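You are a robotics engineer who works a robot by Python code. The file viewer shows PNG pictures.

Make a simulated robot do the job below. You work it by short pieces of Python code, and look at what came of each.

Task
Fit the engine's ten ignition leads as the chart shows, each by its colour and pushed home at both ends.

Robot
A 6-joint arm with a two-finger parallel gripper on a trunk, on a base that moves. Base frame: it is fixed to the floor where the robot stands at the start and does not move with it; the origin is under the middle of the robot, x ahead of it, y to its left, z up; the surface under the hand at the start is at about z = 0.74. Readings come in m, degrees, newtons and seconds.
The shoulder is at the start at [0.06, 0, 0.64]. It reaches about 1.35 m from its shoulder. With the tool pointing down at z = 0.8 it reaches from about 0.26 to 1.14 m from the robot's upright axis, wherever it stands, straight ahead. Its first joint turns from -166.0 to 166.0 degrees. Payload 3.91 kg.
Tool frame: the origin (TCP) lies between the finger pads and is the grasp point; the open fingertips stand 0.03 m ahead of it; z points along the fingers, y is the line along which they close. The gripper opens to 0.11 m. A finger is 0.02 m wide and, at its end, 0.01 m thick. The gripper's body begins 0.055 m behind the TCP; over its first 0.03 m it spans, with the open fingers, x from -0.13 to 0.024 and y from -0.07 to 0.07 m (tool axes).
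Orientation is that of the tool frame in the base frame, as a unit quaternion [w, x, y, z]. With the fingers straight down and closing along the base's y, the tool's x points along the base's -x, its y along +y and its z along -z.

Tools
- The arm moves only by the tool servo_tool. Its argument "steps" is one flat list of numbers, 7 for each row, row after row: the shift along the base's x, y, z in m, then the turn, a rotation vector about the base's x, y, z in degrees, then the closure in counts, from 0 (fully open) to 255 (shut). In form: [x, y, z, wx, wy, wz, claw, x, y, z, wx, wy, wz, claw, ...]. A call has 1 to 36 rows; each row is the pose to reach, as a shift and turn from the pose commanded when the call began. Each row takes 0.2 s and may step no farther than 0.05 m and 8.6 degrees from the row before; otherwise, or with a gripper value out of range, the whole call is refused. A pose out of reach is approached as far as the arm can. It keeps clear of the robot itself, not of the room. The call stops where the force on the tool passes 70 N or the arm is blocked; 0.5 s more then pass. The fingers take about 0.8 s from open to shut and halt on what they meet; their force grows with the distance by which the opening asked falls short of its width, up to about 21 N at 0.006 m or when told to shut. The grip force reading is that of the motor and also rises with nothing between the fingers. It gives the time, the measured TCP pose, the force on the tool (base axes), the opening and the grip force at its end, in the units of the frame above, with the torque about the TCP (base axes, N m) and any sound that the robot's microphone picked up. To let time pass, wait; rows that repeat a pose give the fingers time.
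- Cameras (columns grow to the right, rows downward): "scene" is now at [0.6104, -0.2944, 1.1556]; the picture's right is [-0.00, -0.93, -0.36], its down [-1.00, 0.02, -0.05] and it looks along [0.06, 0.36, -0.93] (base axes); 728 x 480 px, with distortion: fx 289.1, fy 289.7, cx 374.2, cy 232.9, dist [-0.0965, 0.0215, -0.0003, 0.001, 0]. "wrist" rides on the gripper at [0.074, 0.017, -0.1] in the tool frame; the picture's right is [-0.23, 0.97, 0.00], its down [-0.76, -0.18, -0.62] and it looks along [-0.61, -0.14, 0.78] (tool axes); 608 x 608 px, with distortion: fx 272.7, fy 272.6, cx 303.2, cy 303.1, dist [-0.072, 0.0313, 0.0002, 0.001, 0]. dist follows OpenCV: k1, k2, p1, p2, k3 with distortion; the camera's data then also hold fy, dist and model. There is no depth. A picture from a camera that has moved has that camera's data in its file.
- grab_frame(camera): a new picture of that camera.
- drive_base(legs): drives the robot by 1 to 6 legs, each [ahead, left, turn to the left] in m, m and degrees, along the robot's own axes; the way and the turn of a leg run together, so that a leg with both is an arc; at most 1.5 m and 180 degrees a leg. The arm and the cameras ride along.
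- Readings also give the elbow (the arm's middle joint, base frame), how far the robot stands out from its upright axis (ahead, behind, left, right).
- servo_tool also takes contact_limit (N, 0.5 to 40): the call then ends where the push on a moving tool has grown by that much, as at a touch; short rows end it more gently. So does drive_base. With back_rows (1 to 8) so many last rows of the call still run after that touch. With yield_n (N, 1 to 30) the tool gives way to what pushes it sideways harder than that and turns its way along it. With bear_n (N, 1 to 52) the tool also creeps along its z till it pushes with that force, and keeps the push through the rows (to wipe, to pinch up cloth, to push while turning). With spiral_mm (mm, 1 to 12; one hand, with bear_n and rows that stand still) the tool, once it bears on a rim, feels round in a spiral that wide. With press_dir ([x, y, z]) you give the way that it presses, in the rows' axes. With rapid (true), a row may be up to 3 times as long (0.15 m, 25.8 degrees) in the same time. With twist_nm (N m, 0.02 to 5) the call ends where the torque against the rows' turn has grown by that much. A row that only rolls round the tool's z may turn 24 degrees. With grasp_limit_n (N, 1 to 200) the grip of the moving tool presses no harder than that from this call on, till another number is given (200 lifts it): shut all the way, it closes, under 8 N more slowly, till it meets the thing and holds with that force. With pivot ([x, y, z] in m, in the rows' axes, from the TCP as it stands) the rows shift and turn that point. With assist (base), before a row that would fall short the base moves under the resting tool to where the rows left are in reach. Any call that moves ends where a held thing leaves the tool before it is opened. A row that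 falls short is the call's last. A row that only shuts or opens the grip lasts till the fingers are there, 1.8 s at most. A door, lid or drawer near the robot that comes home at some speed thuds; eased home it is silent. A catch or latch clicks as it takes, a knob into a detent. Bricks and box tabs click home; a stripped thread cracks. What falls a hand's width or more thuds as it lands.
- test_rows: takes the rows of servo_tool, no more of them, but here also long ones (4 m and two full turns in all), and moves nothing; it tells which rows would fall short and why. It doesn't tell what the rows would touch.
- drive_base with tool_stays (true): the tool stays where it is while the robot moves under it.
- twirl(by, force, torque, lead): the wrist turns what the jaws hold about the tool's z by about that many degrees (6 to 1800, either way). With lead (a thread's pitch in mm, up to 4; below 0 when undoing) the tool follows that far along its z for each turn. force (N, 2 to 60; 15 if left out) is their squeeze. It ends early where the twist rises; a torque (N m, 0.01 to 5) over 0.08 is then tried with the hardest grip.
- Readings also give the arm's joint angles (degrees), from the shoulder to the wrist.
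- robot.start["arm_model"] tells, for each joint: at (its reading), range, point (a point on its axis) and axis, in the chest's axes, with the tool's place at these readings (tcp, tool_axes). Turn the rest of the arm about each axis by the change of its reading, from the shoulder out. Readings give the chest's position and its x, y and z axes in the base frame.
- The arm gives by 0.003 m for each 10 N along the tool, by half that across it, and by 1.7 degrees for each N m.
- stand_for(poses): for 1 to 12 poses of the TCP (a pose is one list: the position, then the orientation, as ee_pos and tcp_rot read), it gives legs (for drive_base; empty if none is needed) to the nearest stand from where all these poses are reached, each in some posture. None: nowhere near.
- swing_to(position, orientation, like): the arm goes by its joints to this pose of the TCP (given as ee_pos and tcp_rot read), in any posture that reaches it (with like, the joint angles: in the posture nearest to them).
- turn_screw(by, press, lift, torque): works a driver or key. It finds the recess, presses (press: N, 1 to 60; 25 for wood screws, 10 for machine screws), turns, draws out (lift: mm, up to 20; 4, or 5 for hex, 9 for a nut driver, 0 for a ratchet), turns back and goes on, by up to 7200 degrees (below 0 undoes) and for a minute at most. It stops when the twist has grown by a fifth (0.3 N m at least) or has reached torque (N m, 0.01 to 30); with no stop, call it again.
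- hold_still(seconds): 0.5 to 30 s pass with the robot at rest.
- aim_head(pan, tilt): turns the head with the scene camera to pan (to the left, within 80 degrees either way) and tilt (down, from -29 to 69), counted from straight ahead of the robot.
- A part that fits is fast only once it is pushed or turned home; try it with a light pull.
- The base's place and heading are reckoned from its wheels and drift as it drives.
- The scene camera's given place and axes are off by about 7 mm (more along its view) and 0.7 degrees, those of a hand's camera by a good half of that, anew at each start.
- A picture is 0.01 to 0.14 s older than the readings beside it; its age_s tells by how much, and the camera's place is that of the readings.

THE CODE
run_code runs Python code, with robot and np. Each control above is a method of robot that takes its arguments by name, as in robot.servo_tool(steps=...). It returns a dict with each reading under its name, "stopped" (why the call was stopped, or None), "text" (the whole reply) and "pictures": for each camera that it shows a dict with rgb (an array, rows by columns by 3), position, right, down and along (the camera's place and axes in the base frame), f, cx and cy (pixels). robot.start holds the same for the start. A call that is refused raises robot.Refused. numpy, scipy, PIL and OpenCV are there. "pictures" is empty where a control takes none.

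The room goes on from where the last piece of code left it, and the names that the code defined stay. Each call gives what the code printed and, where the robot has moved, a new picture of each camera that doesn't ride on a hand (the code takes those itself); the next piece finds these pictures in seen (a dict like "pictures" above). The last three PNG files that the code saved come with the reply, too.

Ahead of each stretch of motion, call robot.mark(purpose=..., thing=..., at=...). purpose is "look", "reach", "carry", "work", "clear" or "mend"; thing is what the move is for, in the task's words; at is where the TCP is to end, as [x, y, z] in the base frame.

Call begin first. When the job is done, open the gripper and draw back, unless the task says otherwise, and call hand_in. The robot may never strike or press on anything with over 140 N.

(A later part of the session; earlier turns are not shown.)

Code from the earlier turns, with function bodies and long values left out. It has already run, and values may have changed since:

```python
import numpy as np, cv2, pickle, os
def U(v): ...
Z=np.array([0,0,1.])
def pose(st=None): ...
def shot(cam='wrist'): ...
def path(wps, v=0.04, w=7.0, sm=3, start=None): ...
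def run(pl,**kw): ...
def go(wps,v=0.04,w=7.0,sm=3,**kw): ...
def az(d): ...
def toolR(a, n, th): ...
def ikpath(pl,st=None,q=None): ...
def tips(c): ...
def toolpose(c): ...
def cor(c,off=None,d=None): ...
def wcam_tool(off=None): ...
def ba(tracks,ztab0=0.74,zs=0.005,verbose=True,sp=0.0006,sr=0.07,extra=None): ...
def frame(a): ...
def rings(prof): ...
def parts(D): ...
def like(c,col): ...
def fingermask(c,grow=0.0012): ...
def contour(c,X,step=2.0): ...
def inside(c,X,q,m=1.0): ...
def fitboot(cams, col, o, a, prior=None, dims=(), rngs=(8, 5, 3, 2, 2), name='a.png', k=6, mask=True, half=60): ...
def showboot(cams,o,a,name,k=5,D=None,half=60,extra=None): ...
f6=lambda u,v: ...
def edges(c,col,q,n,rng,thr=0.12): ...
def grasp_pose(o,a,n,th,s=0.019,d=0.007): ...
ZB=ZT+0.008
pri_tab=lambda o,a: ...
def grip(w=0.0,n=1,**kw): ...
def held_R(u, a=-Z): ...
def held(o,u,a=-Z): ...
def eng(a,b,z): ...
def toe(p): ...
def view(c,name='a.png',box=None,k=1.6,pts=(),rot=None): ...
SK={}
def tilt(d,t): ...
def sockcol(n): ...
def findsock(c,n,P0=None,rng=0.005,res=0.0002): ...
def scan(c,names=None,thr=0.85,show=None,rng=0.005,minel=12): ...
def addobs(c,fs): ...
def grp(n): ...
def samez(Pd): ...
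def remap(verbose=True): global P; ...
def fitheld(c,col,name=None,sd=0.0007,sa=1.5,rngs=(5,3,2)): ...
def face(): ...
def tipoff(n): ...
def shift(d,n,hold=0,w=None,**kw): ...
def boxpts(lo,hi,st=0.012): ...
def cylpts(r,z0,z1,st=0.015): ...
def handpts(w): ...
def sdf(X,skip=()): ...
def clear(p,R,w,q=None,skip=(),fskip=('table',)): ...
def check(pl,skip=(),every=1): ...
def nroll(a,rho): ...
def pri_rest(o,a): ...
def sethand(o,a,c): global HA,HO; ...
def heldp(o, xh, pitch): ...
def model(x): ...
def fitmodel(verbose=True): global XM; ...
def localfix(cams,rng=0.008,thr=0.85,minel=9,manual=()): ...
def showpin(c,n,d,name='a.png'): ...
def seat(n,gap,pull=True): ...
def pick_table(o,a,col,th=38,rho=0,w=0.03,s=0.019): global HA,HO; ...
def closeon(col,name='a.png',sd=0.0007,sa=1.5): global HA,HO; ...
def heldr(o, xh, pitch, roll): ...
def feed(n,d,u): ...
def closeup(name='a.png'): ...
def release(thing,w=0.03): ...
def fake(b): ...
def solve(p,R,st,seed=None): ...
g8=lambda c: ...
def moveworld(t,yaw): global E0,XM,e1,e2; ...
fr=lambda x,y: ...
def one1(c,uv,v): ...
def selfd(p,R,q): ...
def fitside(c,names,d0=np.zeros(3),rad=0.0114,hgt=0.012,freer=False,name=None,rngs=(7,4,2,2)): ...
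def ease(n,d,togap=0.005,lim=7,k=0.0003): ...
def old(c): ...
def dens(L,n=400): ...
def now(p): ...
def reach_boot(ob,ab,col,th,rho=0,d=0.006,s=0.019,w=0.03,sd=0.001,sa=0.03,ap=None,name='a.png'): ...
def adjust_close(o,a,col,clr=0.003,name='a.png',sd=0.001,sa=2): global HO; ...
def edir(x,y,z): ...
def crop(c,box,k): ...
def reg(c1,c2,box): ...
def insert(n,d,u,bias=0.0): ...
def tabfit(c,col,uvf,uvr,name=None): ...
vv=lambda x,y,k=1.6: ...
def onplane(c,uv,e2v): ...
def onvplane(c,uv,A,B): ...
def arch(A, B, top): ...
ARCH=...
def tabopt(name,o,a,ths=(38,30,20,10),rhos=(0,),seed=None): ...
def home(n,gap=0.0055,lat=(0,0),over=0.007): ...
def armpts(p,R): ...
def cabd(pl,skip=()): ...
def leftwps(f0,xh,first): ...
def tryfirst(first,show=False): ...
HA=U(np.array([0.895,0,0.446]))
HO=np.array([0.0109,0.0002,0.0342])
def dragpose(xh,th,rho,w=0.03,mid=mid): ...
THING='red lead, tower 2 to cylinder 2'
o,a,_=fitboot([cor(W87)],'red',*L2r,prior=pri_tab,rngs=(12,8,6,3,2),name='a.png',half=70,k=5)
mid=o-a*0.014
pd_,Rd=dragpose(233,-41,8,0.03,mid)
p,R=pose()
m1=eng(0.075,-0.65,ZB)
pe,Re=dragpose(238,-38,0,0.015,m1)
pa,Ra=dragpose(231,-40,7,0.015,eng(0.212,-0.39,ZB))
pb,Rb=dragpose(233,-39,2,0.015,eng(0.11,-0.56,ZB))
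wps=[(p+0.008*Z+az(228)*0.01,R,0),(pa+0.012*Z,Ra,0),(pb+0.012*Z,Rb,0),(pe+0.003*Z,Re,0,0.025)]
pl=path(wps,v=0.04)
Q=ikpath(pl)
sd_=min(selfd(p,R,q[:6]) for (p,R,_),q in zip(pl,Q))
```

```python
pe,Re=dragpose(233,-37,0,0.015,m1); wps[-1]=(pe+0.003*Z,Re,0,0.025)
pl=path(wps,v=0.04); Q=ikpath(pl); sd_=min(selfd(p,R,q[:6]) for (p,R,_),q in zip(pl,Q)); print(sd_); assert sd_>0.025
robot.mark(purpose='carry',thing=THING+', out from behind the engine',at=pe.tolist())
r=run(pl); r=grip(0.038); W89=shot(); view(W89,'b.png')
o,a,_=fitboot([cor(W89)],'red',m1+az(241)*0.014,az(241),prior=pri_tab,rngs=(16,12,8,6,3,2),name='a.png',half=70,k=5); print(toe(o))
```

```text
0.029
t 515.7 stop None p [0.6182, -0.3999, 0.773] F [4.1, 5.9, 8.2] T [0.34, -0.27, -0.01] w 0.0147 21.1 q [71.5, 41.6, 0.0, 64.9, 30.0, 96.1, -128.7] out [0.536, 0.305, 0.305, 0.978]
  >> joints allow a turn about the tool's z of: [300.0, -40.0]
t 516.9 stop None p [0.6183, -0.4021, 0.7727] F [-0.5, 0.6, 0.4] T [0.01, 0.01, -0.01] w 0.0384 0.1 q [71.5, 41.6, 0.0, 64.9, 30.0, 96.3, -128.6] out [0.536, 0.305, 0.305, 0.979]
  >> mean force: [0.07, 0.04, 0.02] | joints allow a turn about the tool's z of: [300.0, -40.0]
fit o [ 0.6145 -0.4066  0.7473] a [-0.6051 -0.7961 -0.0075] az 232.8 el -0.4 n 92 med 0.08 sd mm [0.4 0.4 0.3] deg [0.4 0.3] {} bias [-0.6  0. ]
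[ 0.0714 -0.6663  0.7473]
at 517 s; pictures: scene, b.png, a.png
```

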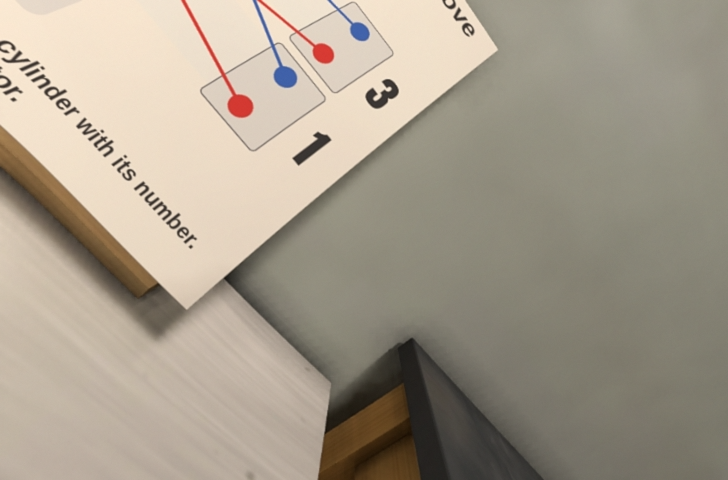

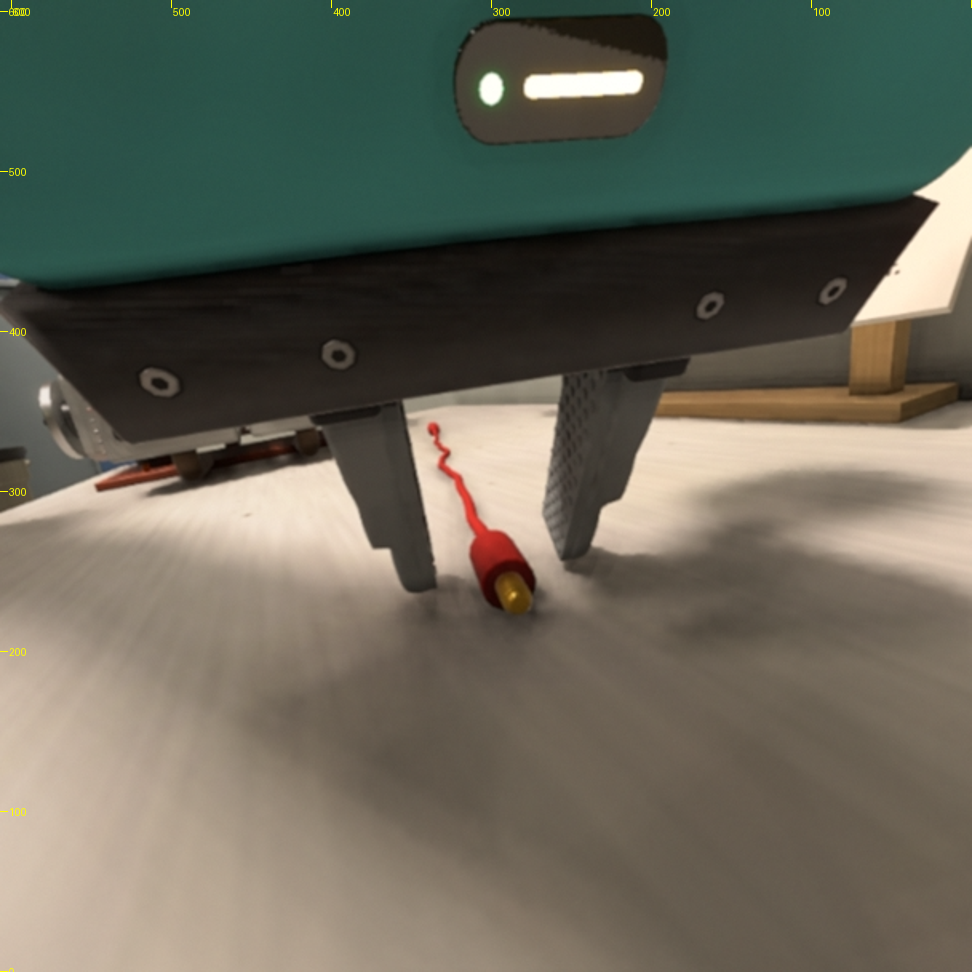

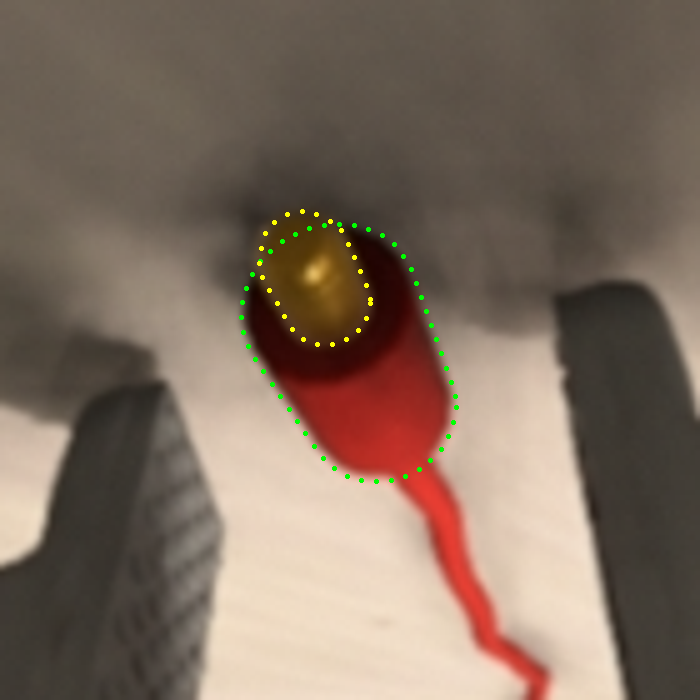

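```python
L2n=(o,a); pg,Rg=grasp_pose(o,a,Z,38); p,R=pose()
wps=[(p+0.016*Z,toolR(a,Z,-30),0.038),((p+pg)/2+0.028*Z,toolR(a,Z,2),0.036),(pg+0.025*Z,Rg,0.034)]
pl=path(wps,sm=2); check(pl); cabd(pl); Q=ikpath(pl); sd_=min(selfd(p,R,q[:6]) for (p,R,_),q in zip(pl,Q)); print(sd_); assert sd_>0.025
robot.mark(purpose='reach',thing=THING,at=pg.tolist())
r=run(pl); W90=shot()
o,a,_=fitboot([cor(W90)],'red',*L2n,prior=pri_tab,rngs=(14,10,6,3,2),name='a.png',half=110,k=4); print(toe(o))
```

```text
rows 12 clear {'body': (0.0729, 'table', 0), 'wrist': (0.1134, 'table', 0), 'cam': (0.0584, 'table', 0), 'head': (0.0395, 'table', 11), 'fing': (0.1913, 'bench', 0), 'arm': (0.1083, 'bench', 0)} | joint room [93.0, 77.0, 61.0, 122.0, 20.0, 44.0] ikerr 0.0000 max step 8.0 q end [56.0, 28.0, 86.0, -42.0, 59.0, -90.0]
cables {}
0.031
t 519.9 stop None p [0.6302, -0.3839, 0.7944] F [-1.4, 0.5, -0.8] T [-0.02, -0.01, -0.01] w 0.0337 0.0 q [56.2, 28.1, 0.0, 86.1, -43.2, 59.0, -89.0] out [0.64, 0.305, 0.305, 0.839]
  >> joints allow a turn about the tool's z of: [260.0, -80.0]
fit o [ 0.6157 -0.4056  0.7473] a [-0.6026 -0.7981 -0.0037] az 232.9 el -0.2 n 126 med 0.16 sd mm [0.1 0.1 0.3] deg [0.5 0.2] {} bias [ 0.2 -0.1]
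[ 0.0722 -0.665   0.7473]
at 520 s; pictures: scene, a.png
```

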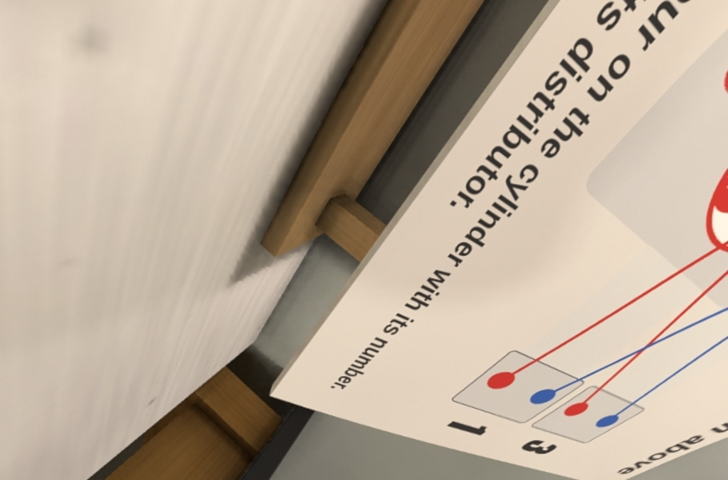

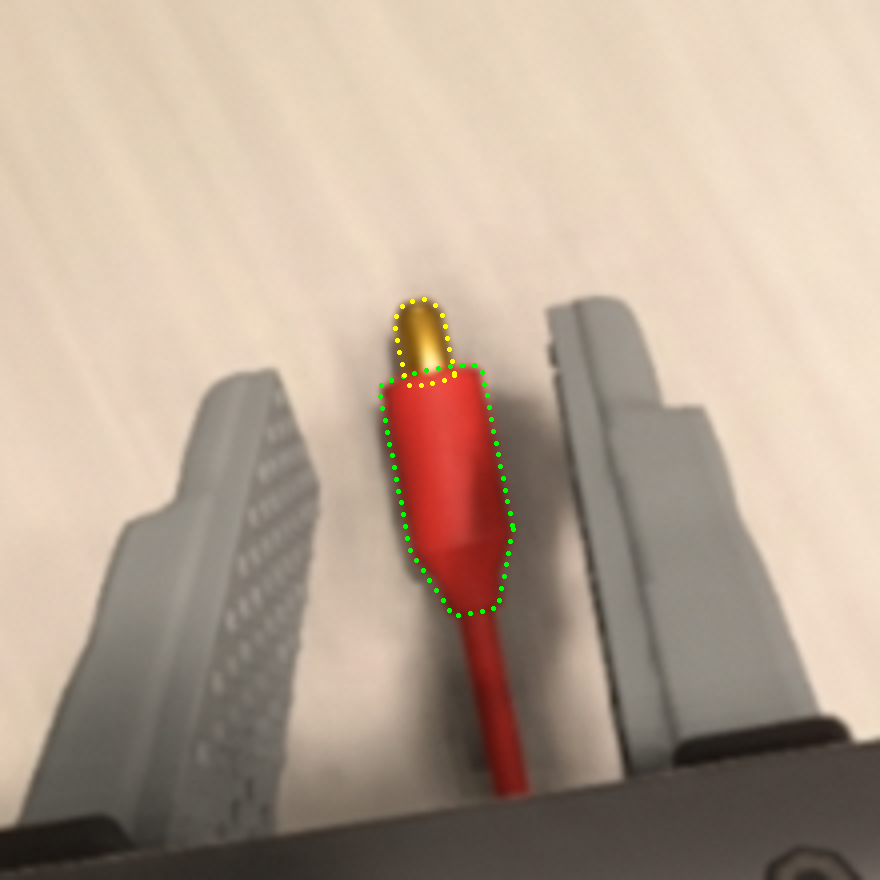

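```python
c,o,a=pick_table(o,a,'red',w=0.03); c=adjust_close(o,a,'red',clr=0.0025,sd=0.0007,sa=1.5); print(HO,HA)
f0=face()
def leftwps(f0,xh,first):
    return [(*heldr(f0+0.03*Z,xh,0,3),0)]+first+[(*heldr(eng(-.15,-.47,1.25),250,42,90),0),(*heldr(eng(-.205,-.29,1.33),250,45,90),0),(*heldr(eng(-.195,0.0,1.355),250,45,90),0),(*heldr(eng(-.16,.2,1.31),250,45,90),0),(*heldr(eng(-.068,.29,1.21),250,45,90),0),(*heldr(eng(-.054,.23,1.135),250,46,90),0)]
def tryfirst(first,show=False):
    wps=leftwps(f0,233,first); pl=path(wps,v=0.045); Q=ikpath(pl)
    print(len(pl),'J5min',round(np.abs(Q[:,4]).min()),'J4',round(Q[:,3].min()),round(Q[:,3].max()),'J6',round(Q[:,5].min()),round(Q[:,5].max()),'step',round(np.abs(np.diff(Q[:,:6],axis=0)).max()),'self',min(selfd(p,R,q[:6]) for (p,R,_),q in zip(pl,Q)))
    if show: print(np.round(Q[:30:2],0)); check(pl); cabd(pl)
    return wps
EE=(eng(.075,-.63,.86),eng(.07,-.57,.99),eng(0.0,-.53,1.14))
for xs,ps,rs in [((240,248,250),(10,28,42),(42,74,90)),((245,255,254),(12,30,42),(40,72,90)),((248,260,256),(14,32,44),(40,72,90)),((232,230,235),(8,22,38),(42,76,90)),((225,218,228),(4,15,35),(42,78,90))]:
    print(xs,ps,rs,end=' '); tryfirst([(*heldr(e_,x_,p_,r_),0) for e_,x_,p_,r_ in zip(EE,xs,ps,rs)])
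for u in (150,160,170,180): print(u,clear(*held(SK['R2'],u),0.028)); cabd([(*held(SK['R2'],u),0.028)])
```

```text
t 520.9 stop None p [0.6321, -0.3817, 0.7763] F [-0.4, -0.7, 0.1] T [0.05, 0.02, 0.01] w 0.0297 0.0 q [56.1, 28.6, 0.0, 87.0, -42.8, 57.7, -88.5] out [0.642, 0.305, 0.305, 0.835]
  >> joints allow a turn about the tool's z of: [260.0, -80.0]
t 522.3 stop stopped in row 3: the force on the tool changed by as much as was asked; the commanded pose now lies on the row's line, as far along as the tool got p [0.6331, -0.3805, 0.7696] F [0.4, -0.1, 0.0] T [0.0, 0.03, -0.01] w 0.0297 0.0 q [56.1, 28.8, 0.0, 87.4, -43.1, 57.3, -88.0] out [0.642, 0.305, 0.305, 0.835]
  >> joints allow a turn about the tool's z of: [260.0, -80.0] | stopped in row 3: the force on the tool changed by as much as was asked; the commanded pose now lies on the row's line, as far along as the tool got
finger low 0.74
fit o [ 0.6151 -0.4041  0.7478] a [-0.6014 -0.7989 -0.0068] az 233.0 el -0.4 n 147 med 0.15 sd mm [0.1 0.1 0.3] deg [0.5 0.2] {} bias [-0.  -0.2]
before closing [ 0.0101 -0.      0.0354] [ 0.7868 -0.0053  0.6172]
theta 38.10897243162695
corner clearance mm 3.4 shift [0. 0. 0.]
t 522.8 stop None p [0.6332, -0.3803, 0.7696] F [0.8, 0.4, 0.3] T [0.04, 0.02, -0.01] w 0.0143 21.0 q [56.1, 28.7, 0.0, 87.6, -43.2, 56.9, -87.6] out [0.642, 0.305, 0.305, 0.831]
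  >> mean force: [0.3, 0.03, 0.13] | joints allow a turn about the tool's z of: [260.0, -80.0]
fit o [ 0.6152 -0.404   0.7478] a [-0.5989 -0.8003 -0.0284] az 233.2 el -1.6 n 67 med 0.16 sd mm [0.1 0.2 0.7] deg [1.1 0.4] {} bias [-0.1 -0.1]
in tool [0.0101 0.0001 0.0355] [ 0.7719 -0.0062  0.6358] shift mm (a,n,y) [ 0.1 -0.2  0.1] lean [-1.4 -0.4]
corner clearance mm 3.5
[0.0102 0.     0.0354] [0.7868 0.     0.6172]
(240, 248, 250) (10, 28, 42) (42, 74, 90) 43 J5min 16 J4 -64 39 J6 -116 36 step 15 self 0.057
(245, 255, 254) (12, 30, 42) (40, 72, 90) 43 J5min 23 J4 -64 48 J6 -130 36 step 15 self 0.057
(248, 260, 256) (14, 32, 44) (40, 72, 90) 43 J5min 26 J4 -64 52 J6 -136 36 step 15 self 0.057
(232, 230, 235) (8, 22, 38) (42, 76, 90) 44 J5min 15 J4 -64 34 J6 -91 36 step 15 self 0.057
(225, 218, 228) (4, 15, 35) (42, 78, 90) 44 J5min 21 J4 -84 33 J6 -91 36 step 25 self 0.057
150 {'body': (0.0463, 'R4'), 'wrist': (0.0892, 'cR'), 'cam': (0.0499, 'cR'), 'head': (0.0955, 'R4'), 'fing': (0.0056, 'R2')}
cables {'R3': (0.053, 'fing', 0), 'R1': (0.046, 'head', 0), 'Rc': (0.026, 'fing', 0), 'R4': (0.026, 'fing', 0)}
160 {'body': (0.0519, 'cR'), 'wrist': (0.0923, 'cR'), 'cam': (0.0527, 'cR'), 'head': (0.1015, 'R4'), 'fing': (0.0056, 'R2')}
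cables {'R3': (0.056, 'fing', 0), 'R1': (0.035, 'head', 0), 'Rc': (0.028, 'fing', 0), 'R4': (0.028, 'fing', 0)}
170 {'body': (0.0519, 'cR'), 'wrist': (0.0978, 'cR'), 'cam': (0.0578, 'cR'), 'head': (0.1079, 'R4'), 'fing': (0.0056, 'R2')}
cables {'R3': (0.053, 'fing', 0), 'R1': (0.024, 'head', 0), 'Rc': (0.026, 'fing', 0), 'R4': (0.032, 'fing', 0)}
180 {'body': (0.052, 'cR'), 'wrist': (0.1043, 'cR'), 'cam': (0.0663, 'cR'), 'head': (0.1142, 'R4'), 'fing': (0.0056, 'R2')}
cables {'R3': (0.051, 'fing', 0), 'R1': (0.014, 'head', 0), 'Rc': (0.021, 'fing', 0), 'R4': (0.037, 'fing', 0)}
at 523 s; pictures: scene, a.png
```

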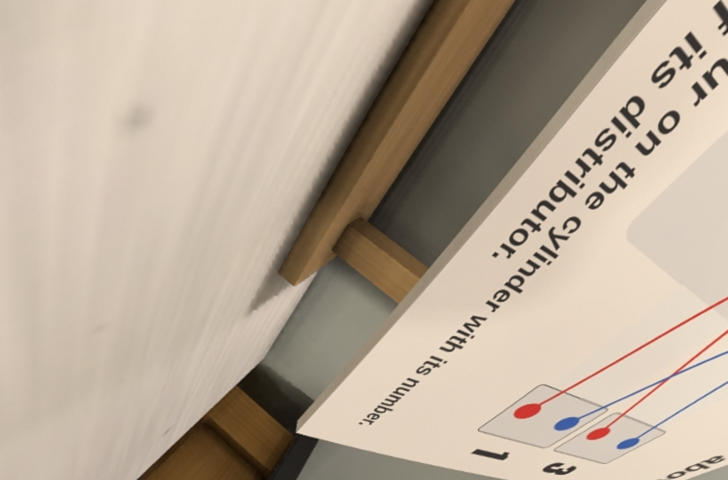

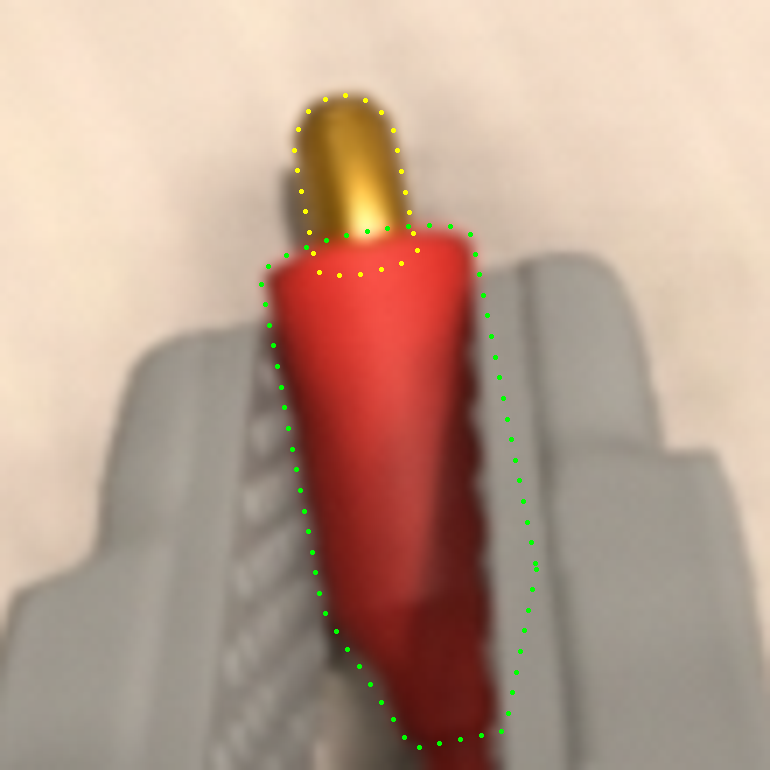

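```python
UU=168
wps=tryfirst([(*heldr(e_,x_,p_,r_),0) for e_,x_,p_,r_ in zip(EE,(243,254,253),(12,30,42),(42,74,90))],False)
pl=path(wps,v=0.045); check(pl); cabd(pl); Q=ikpath(pl); assert np.abs(Q[:,4]).min()>19 and Q[:,5].min()>-160
robot.mark(purpose='carry',thing=THING,at=held(SK['R2']+0.045*Z,UU)[0].tolist())
r=run(pl); W91=shot(); view(W91,'a.png')
```

```text
43 J5min 20 J4 -64 49 J6 -130 36 step 15 self 0.057
rows 43 clear {'body': (0.0683, 'table', 0), 'wrist': (0.1075, 'table', 0), 'cam': (0.146, 'table', 0), 'head': (0.0277, 'table', 0), 'fing': (0.1691, 'b2', 42), 'arm': (0.1132, 'r1', 0)} | joint room [90.0, 50.0, 43.0, 100.0, 23.0, 42.0] ikerr 0.0001 max step 15.0 q end [-28.0, -11.0, 104.0, -64.0, 76.0, 36.0]
cables {}
t 534.3 stop None p [0.7976, 0.5052, 1.1555] F [-0.3, 0.5, -0.9] T [-0.05, 0.06, 0.0] w 0.0143 21.0 q [-28.2, -11.7, 0.0, 104.7, -63.8, 75.5, 35.3] out [0.64, 0.305, 0.305, 0.305]
  >> joints allow a turn about the tool's z of: [130.0, -200.0]
at 535 s; pictures: scene, a.png
```

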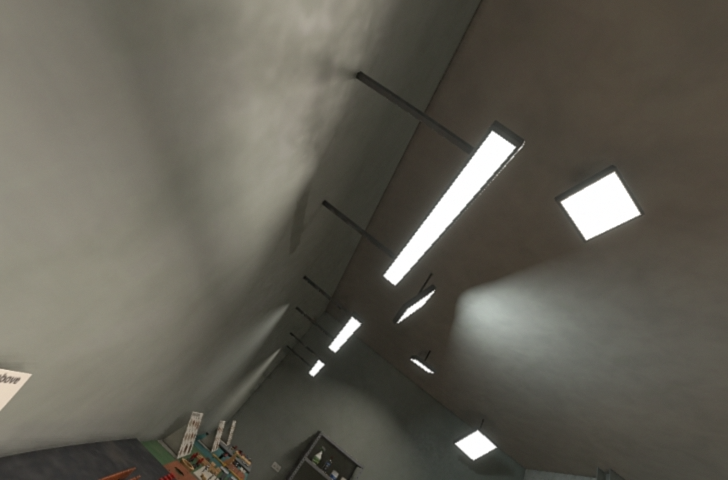

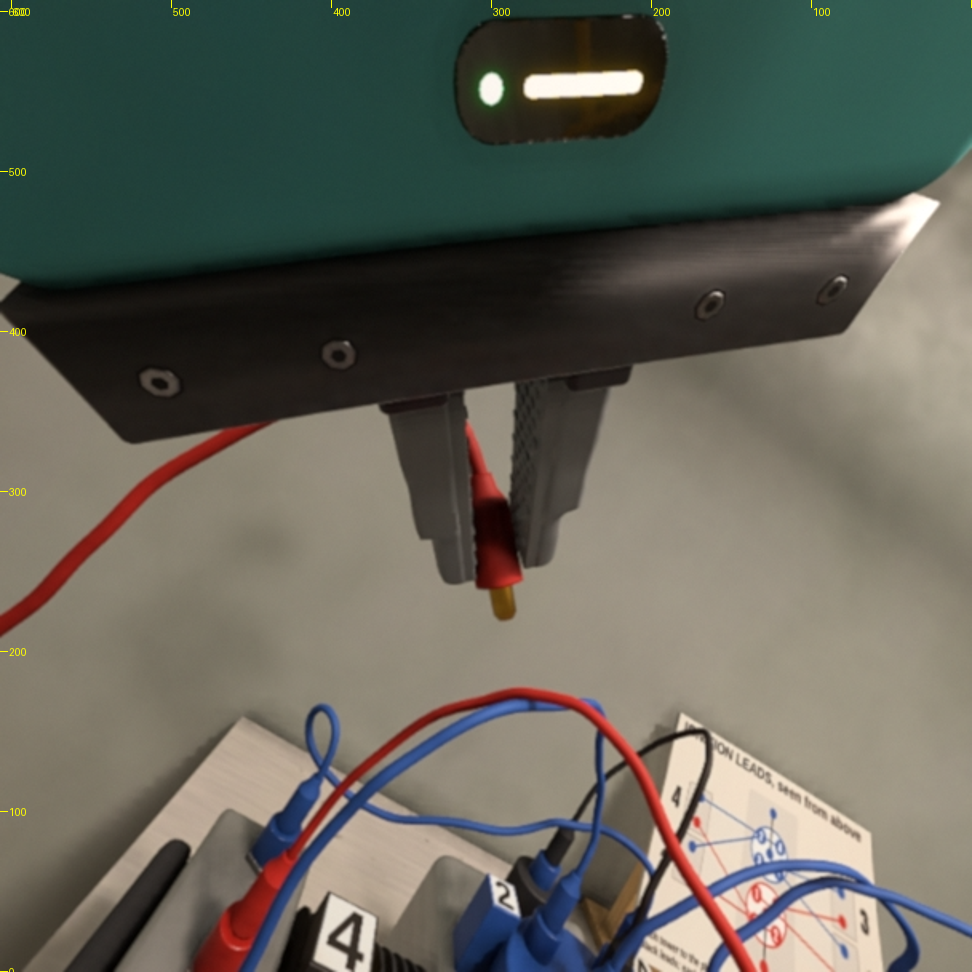

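```python
P4=[toe(onvplane(cor(W91),vv(*xy),SK['R4'],SK['r4'])) for xy in [(290,855),(350,775),(430,716),(520,692),(600,715),(650,790),(690,880),(750,965)]]; print(np.array(P4))
ARCH['R4']=np.array([eng(*x) for x in P4]+[eng(-.075,.064,1.055),eng(-.09,.042,1.02),eng(-.097,.032,.98)])
wps2=[(*heldr(eng(-.072,.15,1.125),252,52,90),0),(*heldr(eng(-.112,.065,1.095),256,62,90),0),(*heldr(eng(-.114,0.0,1.035),258,78,90),0),(*held(SK['R2']+0.045*Z,UU),0)]
pl2=path(wps2,v=0.03); check(pl2); cabd(pl2)
```

```text
[[ 0.0379  0.2255  0.951 ]
 [ 0.0357  0.2223  1.0021]
 [ 0.0246  0.2065  1.0535]
 [ 0.0066  0.1809  1.0915]
 [-0.0134  0.1524  1.1059]
 [-0.0309  0.1273  1.0943]
 [-0.0454  0.1067  1.078 ]
 [-0.059   0.0872  1.0708]]
rows 14 clear {'body': (0.0887, 'R4', 13), 'wrist': (0.1347, 'cR', 13), 'cam': (0.0854, 'cR', 13), 'head': (0.1429, 'R4', 13), 'fing': (0.0241, 'Rc', 13), 'arm': (0.1773, 'cR', 13)} | joint room [136.0, 51.0, 19.0, 101.0, 40.0, 137.0] ikerr 0.0001 max step 15.0 q end [28.0, -31.0, 128.0, 24.0, 34.0, -31.0]
cables {'B2': (0.064, 'fing', 2), 'R3': (0.051, 'fing', 13), 'R1': (0.051, 'fing', 10), 'Rc': (0.01, 'fing', 12), 'R4': (0.035, 'fing', 10)}
at 535 s; pictures: none, as the robot has not moved
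```

```python
r=run(pl2); W92=shot()
d=localfix([W92]); ho,ha=fitheld(W92,'red',name='c.png'); view(W92,'a.png')
```

```text
t 541.7 stop None p [0.6615, 0.2536, 1.0201] F [-0.8, -0.5, -0.2] T [-0.03, -0.03, -0.01] w 0.0143 21.6 q [27.7, -30.6, 0.0, 128.2, 23.8, 33.8, -30.8] out [0.506, 0.305, 0.305, 0.305]
  >> joints allow a turn about the tool's z of: [200.0, -140.0]
{'R2': (0.94, [-1.2, -1.0])}
true minus read, mm [0.6 1.2 0.3] sd [2.1 0.8 1.3] rot [ 0. -0.  0.] res [0.]
fit o [0.6826 0.2492 0.99  ] a [ 0.0037 -0.003  -1.    ] az 321.4 el -89.7 n 62 med 0.19 sd mm [0.6 0.3 0.2] deg [0.5 1.1] {} bias [-0.6  0.5]
in tool [0.0105 0.0001 0.0356] [ 0.7852 -0.003   0.6193] shift mm (a,n,y) [0.3 0.  0.1] lean [-0.2 -0.2]
at 543 s; pictures: scene, c.png, a.png
```

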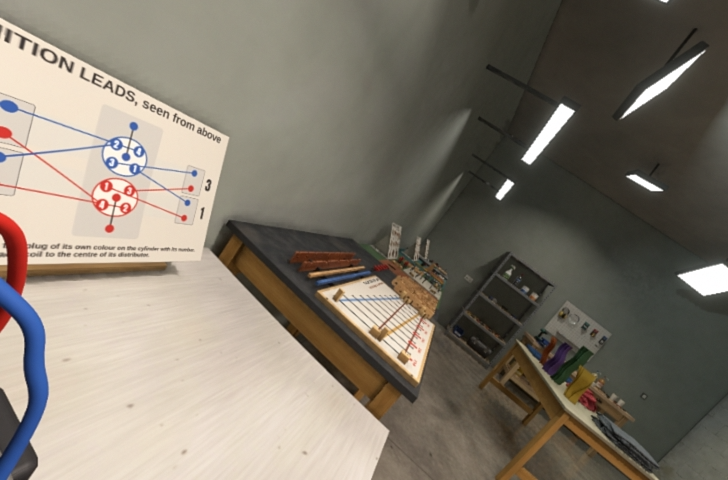

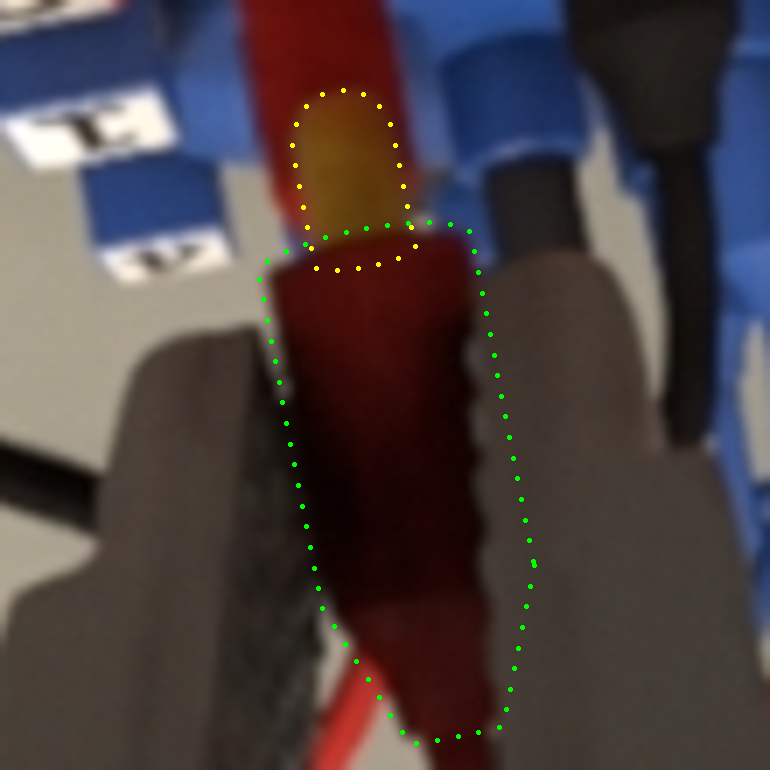

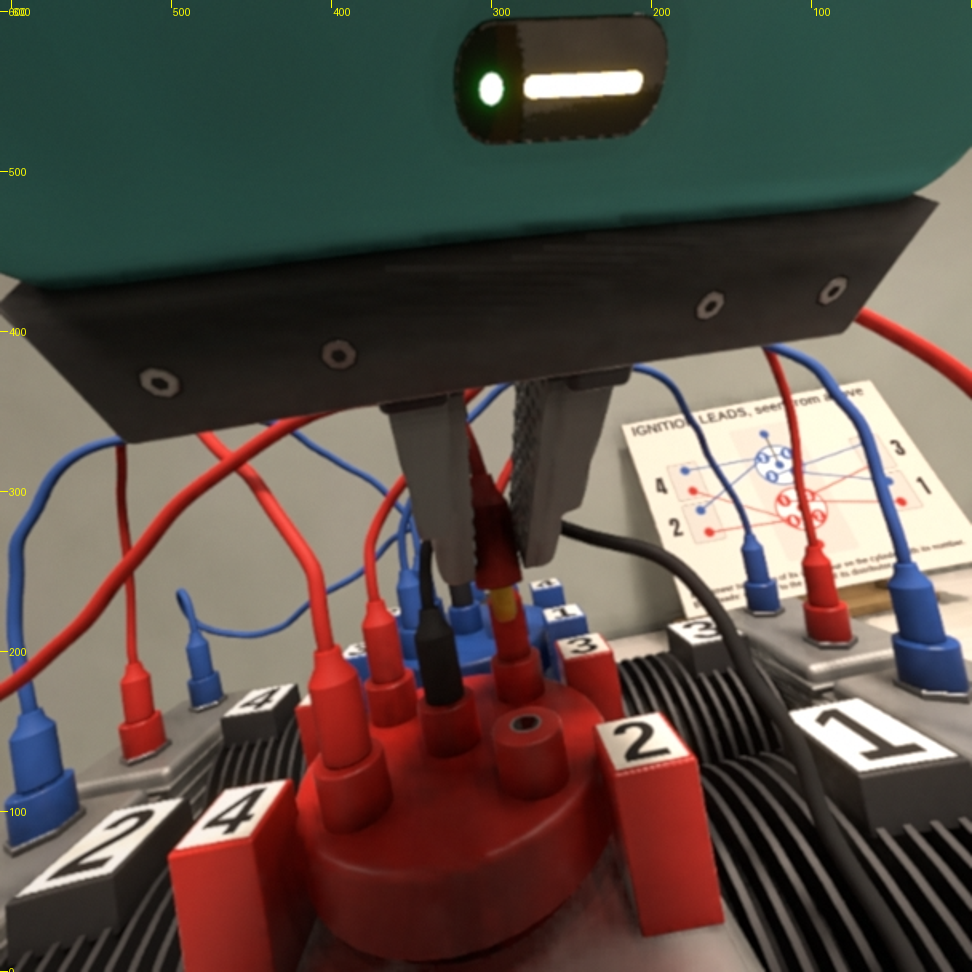

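```python
d=np.array([0.0009,0.0007,0.0])
ok=insert('R2',d,UU,bias=0.0005); print(ok); W93=closeup(); view(W93,'b.png')
p,R=toolpose(W93); print((p+R@HO-SK['R2'])*1e3)
```

```text
t 544.3 stop None p [0.6599, 0.2546, 0.9924] F [0.2, 0.1, -0.3] T [-0.01, -0.02, 0.02] w 0.0143 21.0 q [27.9, -30.5, 0.0, 131.1, 26.4, 31.5, -33.5] out [0.503, 0.305, 0.305, 0.305]
  >> joints allow a turn about the tool's z of: [200.0, -140.0]
t 545.6 stop None p [0.6599, 0.2558, 0.9791] F [-1.4, -0.2, 4.1] T [-0.04, -0.06, -0.01] w 0.0143 21.0 q [27.9, -30.4, 0.0, 132.4, 27.4, 30.1, -34.7] out [0.503, 0.305, 0.305, 0.305]
  >> joints allow a turn about the tool's z of: [200.0, -140.0]
gap mm 5.3
t 547.0 stop None p [0.6579, 0.2556, 0.9732] F [1.4, 1.2, 13.6] T [-0.03, -0.27, 0.03] w 0.0143 21.3 q [28.1, -30.4, 0.0, 133.2, 29.2, 29.0, -36.5] out [0.502, 0.305, 0.305, 0.305]
  >> joints allow a turn about the tool's z of: [210.0, -130.0] | heard: snap
t 548.1 stop None p [0.6588, 0.2539, 0.9744] F [-1.2, 0.0, -9.2] T [0.04, 0.21, -0.02] w 0.0143 20.5 q [27.9, -30.3, 0.0, 132.7, 27.3, 30.2, -34.6] out [0.503, 0.305, 0.305, 0.305]
  >> mean force: [-0.31, 0.09, -8.09] | joints allow a turn about the tool's z of: [200.0, -130.0]
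rose mm 1.2
True
[-1.9267 -1.8028  0.332 ]
at 548 s; pictures: scene, a.png, b.png
```

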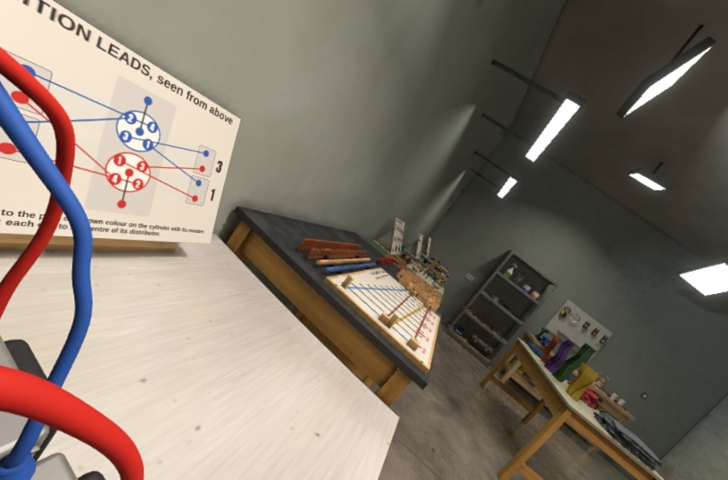

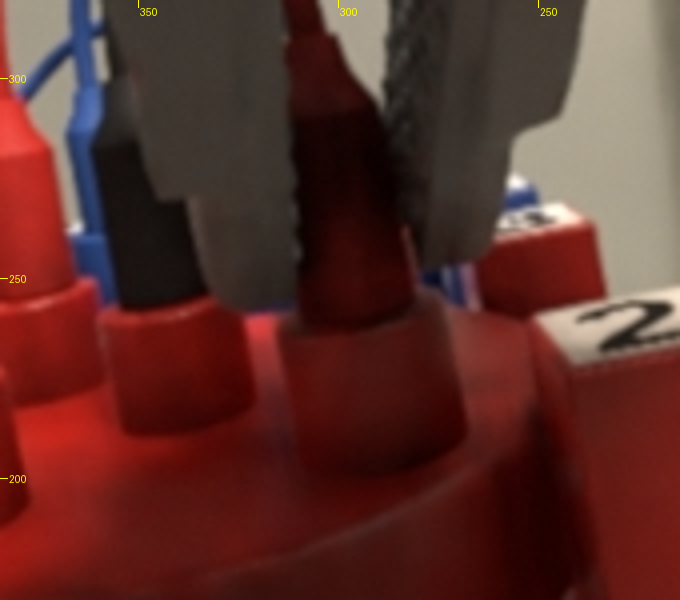

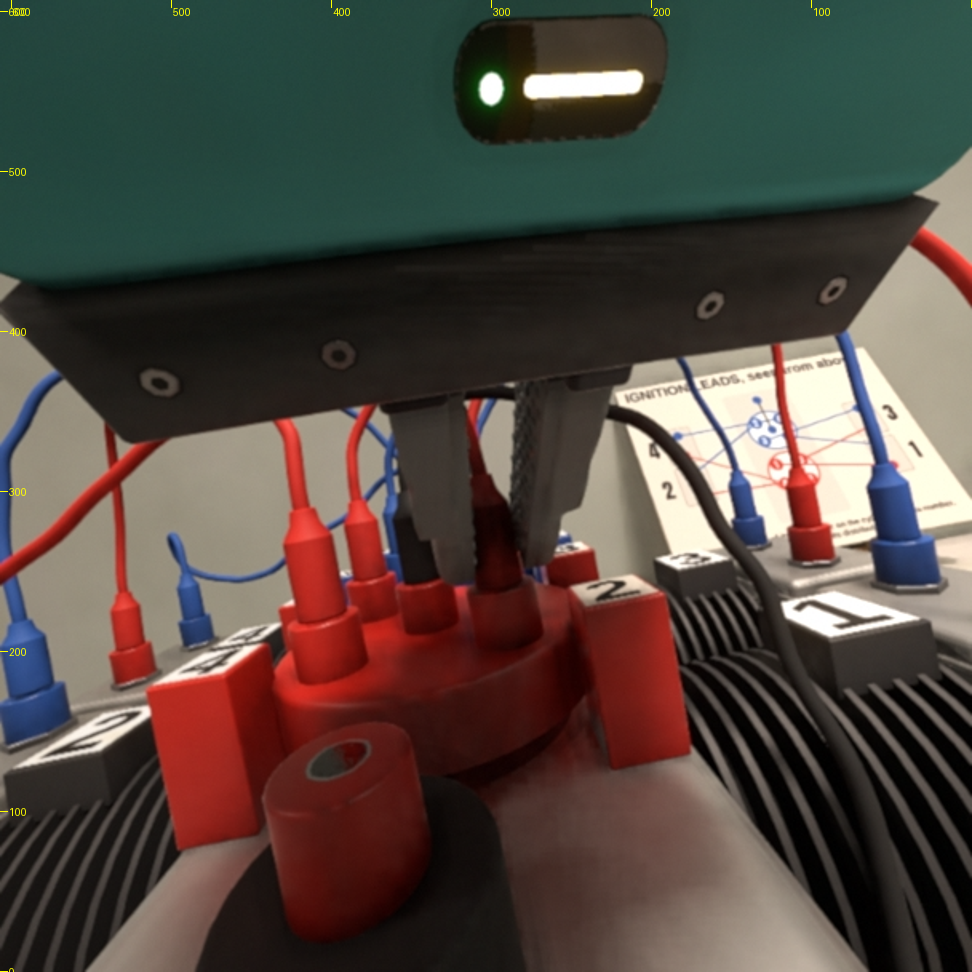

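```python
TH,RHO=20,-15
ab=edir(0,np.cos(np.radians(50)),-np.sin(np.radians(50))); ob=eng(-0.072,0.32,0.845)
pg,Rg=grasp_pose(ob,ab,nroll(ab,RHO),TH,d=0.006)
p,R=pose(); w0=(p-0.04*R[:,2]+[0,0,0.02],R,0.028)
wps=[w0,(eng(-.2,.05,1.04),toolR(az(148),Z,-48),0.03),(eng(-.19,.24,1.02),toolR(az(118),Z,-40),0.032),(eng(-.13,.34,.975),toolR(az(98),Z,-34),0.032),(pg-0.06*Rg[:,2],Rg,0.032,0.03)]
pl=path(wps); check(pl); cabd(pl[2:]); Q=ikpath(pl); sd_=min(selfd(p,R,q[:6]) for (p,R,_),q in zip(pl,Q)); print(sd_); assert sd_>0.025
w0=release(THING,0.028); wps[0]=w0
robot.mark(purpose='reach',thing='free end of the red lead from tower 2',at=pg.tolist())
r=run(path(wps)); W94=shot(); view(W94,'a.png')
```

```text
rows 17 clear {'body': (0.0638, 'cR', 0), 'wrist': (0.1118, 'cR', 0), 'cam': (0.0702, 'cR', 0), 'head': (0.106, 'R2', 0), 'fing': (-0.0051, 'R2', 0), 'arm': (0.1529, 'cR', 0)} | joint room [132.0, 47.0, 15.0, 121.0, 26.0, 37.0] ikerr 0.0001 max step 27.0 q end [-29.0, 4.0, 104.0, -30.0, 85.0, 135.0]
cables {'Rc': (0.051, 'fing', 0), 'R4': (0.05, 'fing', 0)}
0.047
t 549.5 stop None p [0.6585, 0.2541, 0.9748] F [0.1, -0.9, 0.1] T [-0.01, -0.01, 0.02] w 0.0284 0.1 q [27.8, -30.2, 0.0, 132.6, 27.0, 30.2, -34.4] out [0.504, 0.305, 0.305, 0.305]
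  >> mean force: [0.16, -0.06, -0.28] | joints allow a turn about the tool's z of: [200.0, -130.0]
t 554.4 stop None p [0.8198, 0.6085, 0.9285] F [-0.4, -0.8, -0.3] T [0.03, 0.02, 0.03] w 0.0315 0.0 q [-28.9, 4.3, 0.0, 103.6, -30.3, 85.8, 135.5] out [0.681, 0.305, 0.378, 0.305]
  >> joints allow a turn about the tool's z of: [30.0, -300.0]
at 554 s; pictures: scene, a.png
```

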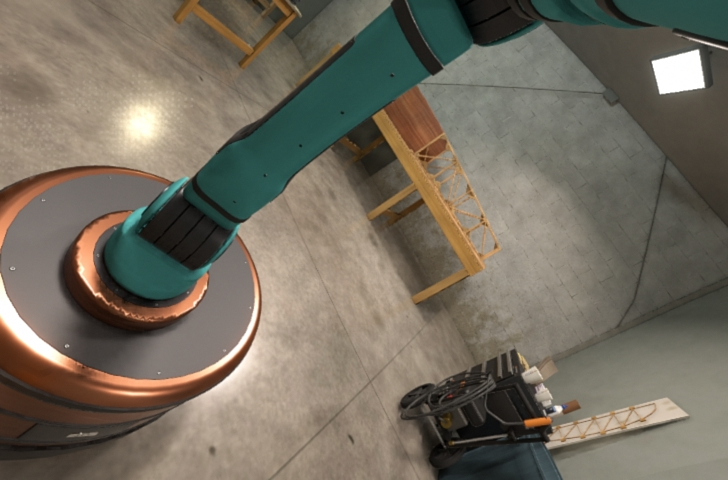

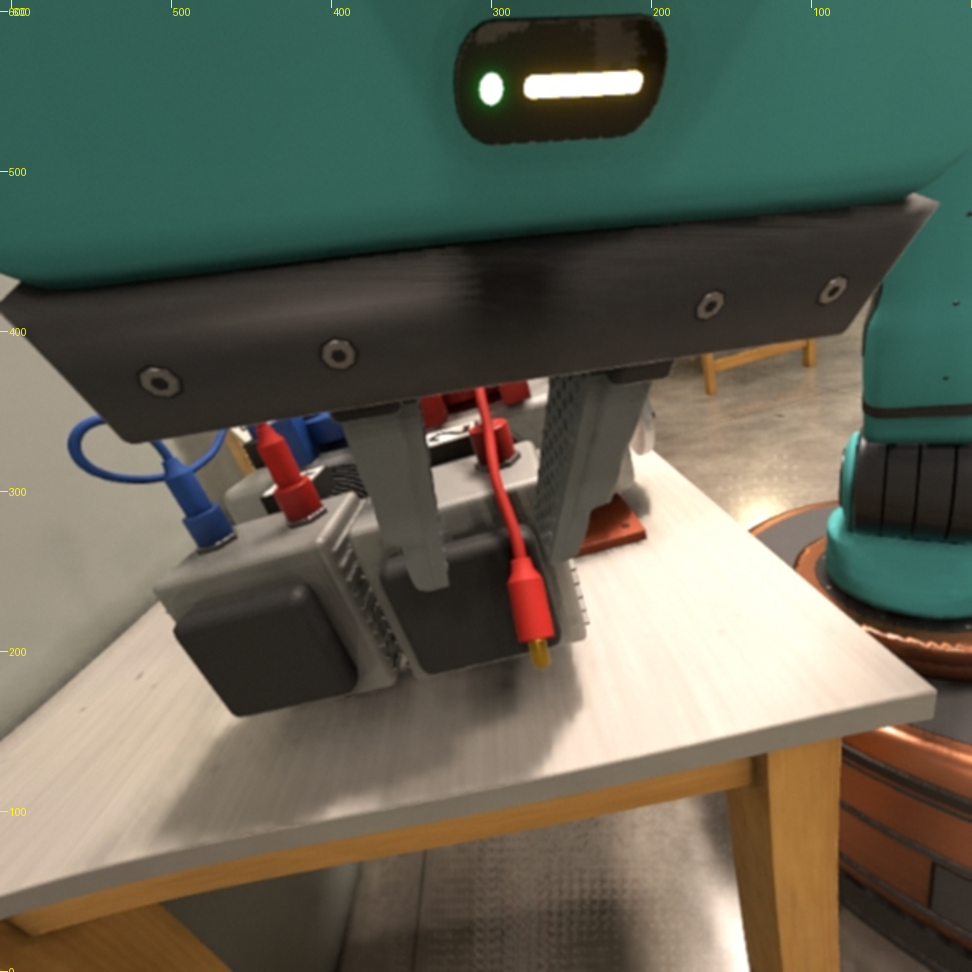

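```python
cc=cor(W94); res=[]
for ev in(.31,.32,.33):
    o0=onplane(cc,vv(536,638),ev); a0=U(o0-onplane(cc,vv(521,560),ev-0.024))
    o1,a1,_=fitboot([cc],'red',o0,a0,prior=lambda o,a:[*((o-o0)/0.02),*((a-a0)/0.3)],rngs=(7,5,3,2,2),name='abc'[len(res)]+'.png',half=50,k=7); print(toe(o1)); res.append((o1,a1))
```

```text
fit o [0.8128 0.5758 0.845 ] a [ 0.2598  0.5435 -0.7982] az 64.4 el -53.0 n 117 med 0.19 sd mm [0.5 1.9 1.7] deg [2.3 0.5] {} bias [ 1.2 -0.1]
[-0.0879  0.3231  0.845 ]
fit o [0.8137 0.5797 0.8489] a [ 0.3024  0.716  -0.6292] az 67.1 el -39.0 n 108 med 0.18 sd mm [1.  4.3 4.3] deg [6.4 1.2] {} bias [ 1.1 -0.3]
[-0.0884  0.3271  0.8489]
fit o [0.8139 0.5804 0.8495] a [ 0.304  0.725 -0.618] az 67.2 el -38.2 n 108 med 0.17 sd mm [1.1 4.4 4.4] deg [6.2 1.1] {} bias [ 1.1 -0.3]
[-0.0885  0.3278  0.8495]
at 554 s; pictures: a.png, b.png, c.png
```

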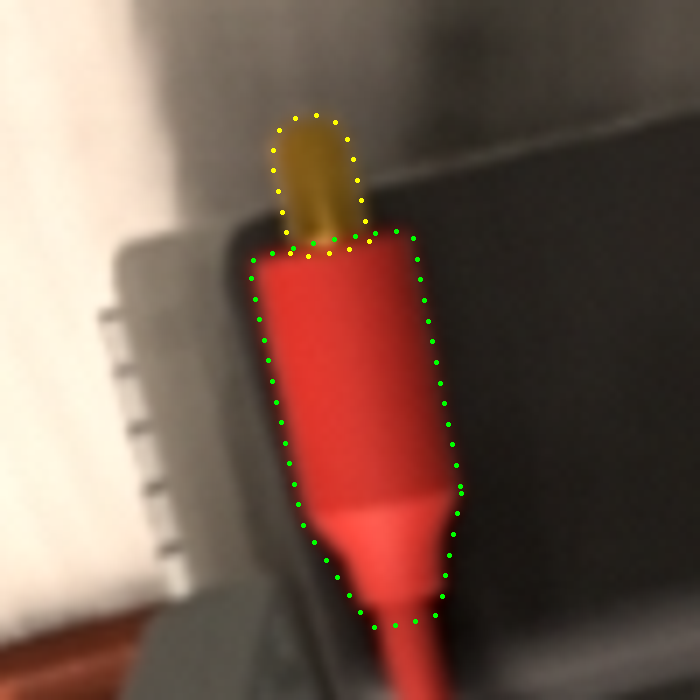

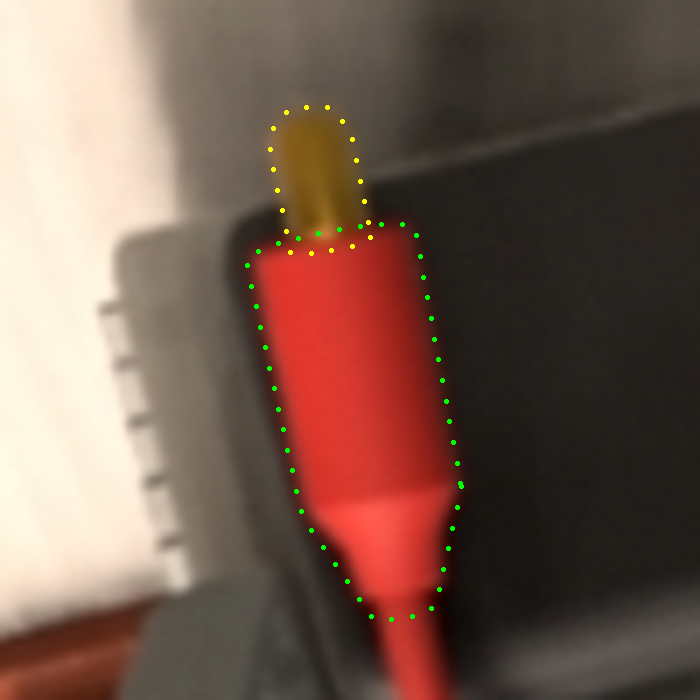

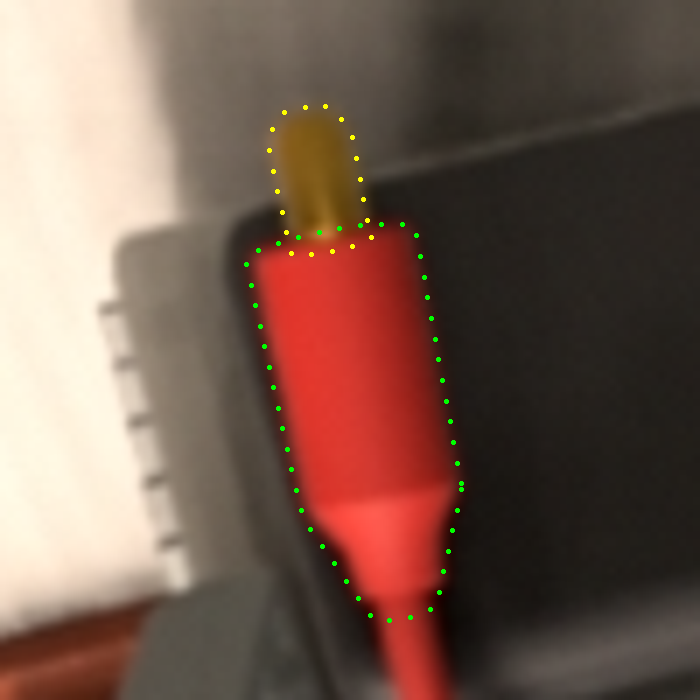

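```python
ob,ab=res[0]; ob=ob+U(ob-cc['position'])*0.0065; print(toe(ob)); TH,RHO=23,-14
c,o,a=reach_boot(ob,ab,'red',th=TH,rho=RHO,sd=0.0012,name='b.png'); W95=c
o2,a2,_=fitboot([cor(W95),cor(W94)],'red',o,a,rngs=(4,3,2),name='c.png',half=60,k=5)
p,R=toolpose(W95); print((o-p)@R,(o2-p)@R,a@R,a2@R)
```

```text
[-0.0873  0.3183  0.8406]
rows 7 clear {'body': (0.0753, 'lheads', 6), 'wrist': (0.1314, 'lheads', 6), 'cam': (0.149, 'lcov', 6), 'head': (0.085, 'b2', 6), 'fing': (0.0212, 'lcov', 6), 'arm': (0.1678, 'lheads', 6)} | joint room [136.0, 88.0, 38.0, 134.0, 30.0, 32.0] ikerr 0.0000 max step 2.0 q end [-26.0, 5.0, 109.0, -29.0, 82.0, 140.0]
self 0.048
t 555.7 stop None p [0.8092, 0.5896, 0.8896] F [-0.4, 0.4, 0.2] T [-0.01, 0.0, -0.02] w 0.0304 0.1 q [-27.2, 4.5, 0.0, 107.5, -28.7, 84.1, 139.9] out [0.674, 0.305, 0.358, 0.305]
  >> joints allow a turn about the tool's z of: [30.0, -310.0]
t 557.0 stop None p [0.8081, 0.5814, 0.8722] F [-0.5, 0.1, -0.1] T [0.04, 0.0, 0.02] w 0.0304 0.1 q [-26.3, 4.6, 0.0, 109.2, -28.6, 82.1, 139.9] out [0.674, 0.305, 0.347, 0.305]
  >> joints allow a turn about the tool's z of: [30.0, -310.0]
fit o [0.8123 0.5726 0.8399] a [ 0.2508  0.5333 -0.8079] az 64.8 el -53.9 n 142 med 0.19 sd mm [0.2 0.8 0.6] deg [1.3 0.4] {} bias [ 0.8 -0.1]
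before closing [0.0103 0.0014 0.0321] [ 0.9133 -0.0086  0.4072]
theta 24.0276171579653
fit o [0.8114 0.5701 0.8391] a [ 0.2748  0.5985 -0.7526] az 65.3 el -48.8 n 245 med 0.22 sd mm [0.3 1.1 0.9] deg [1.7 0.5] {} bias [1.1 0.2 1.7 0. ]
[0.0103 0.0014 0.0321] [0.0084 0.0011 0.0341] [ 0.9133 -0.0086  0.4072] [0.9454 0.0066 0.3258]
at 557 s; pictures: scene, b.png, c.png
```

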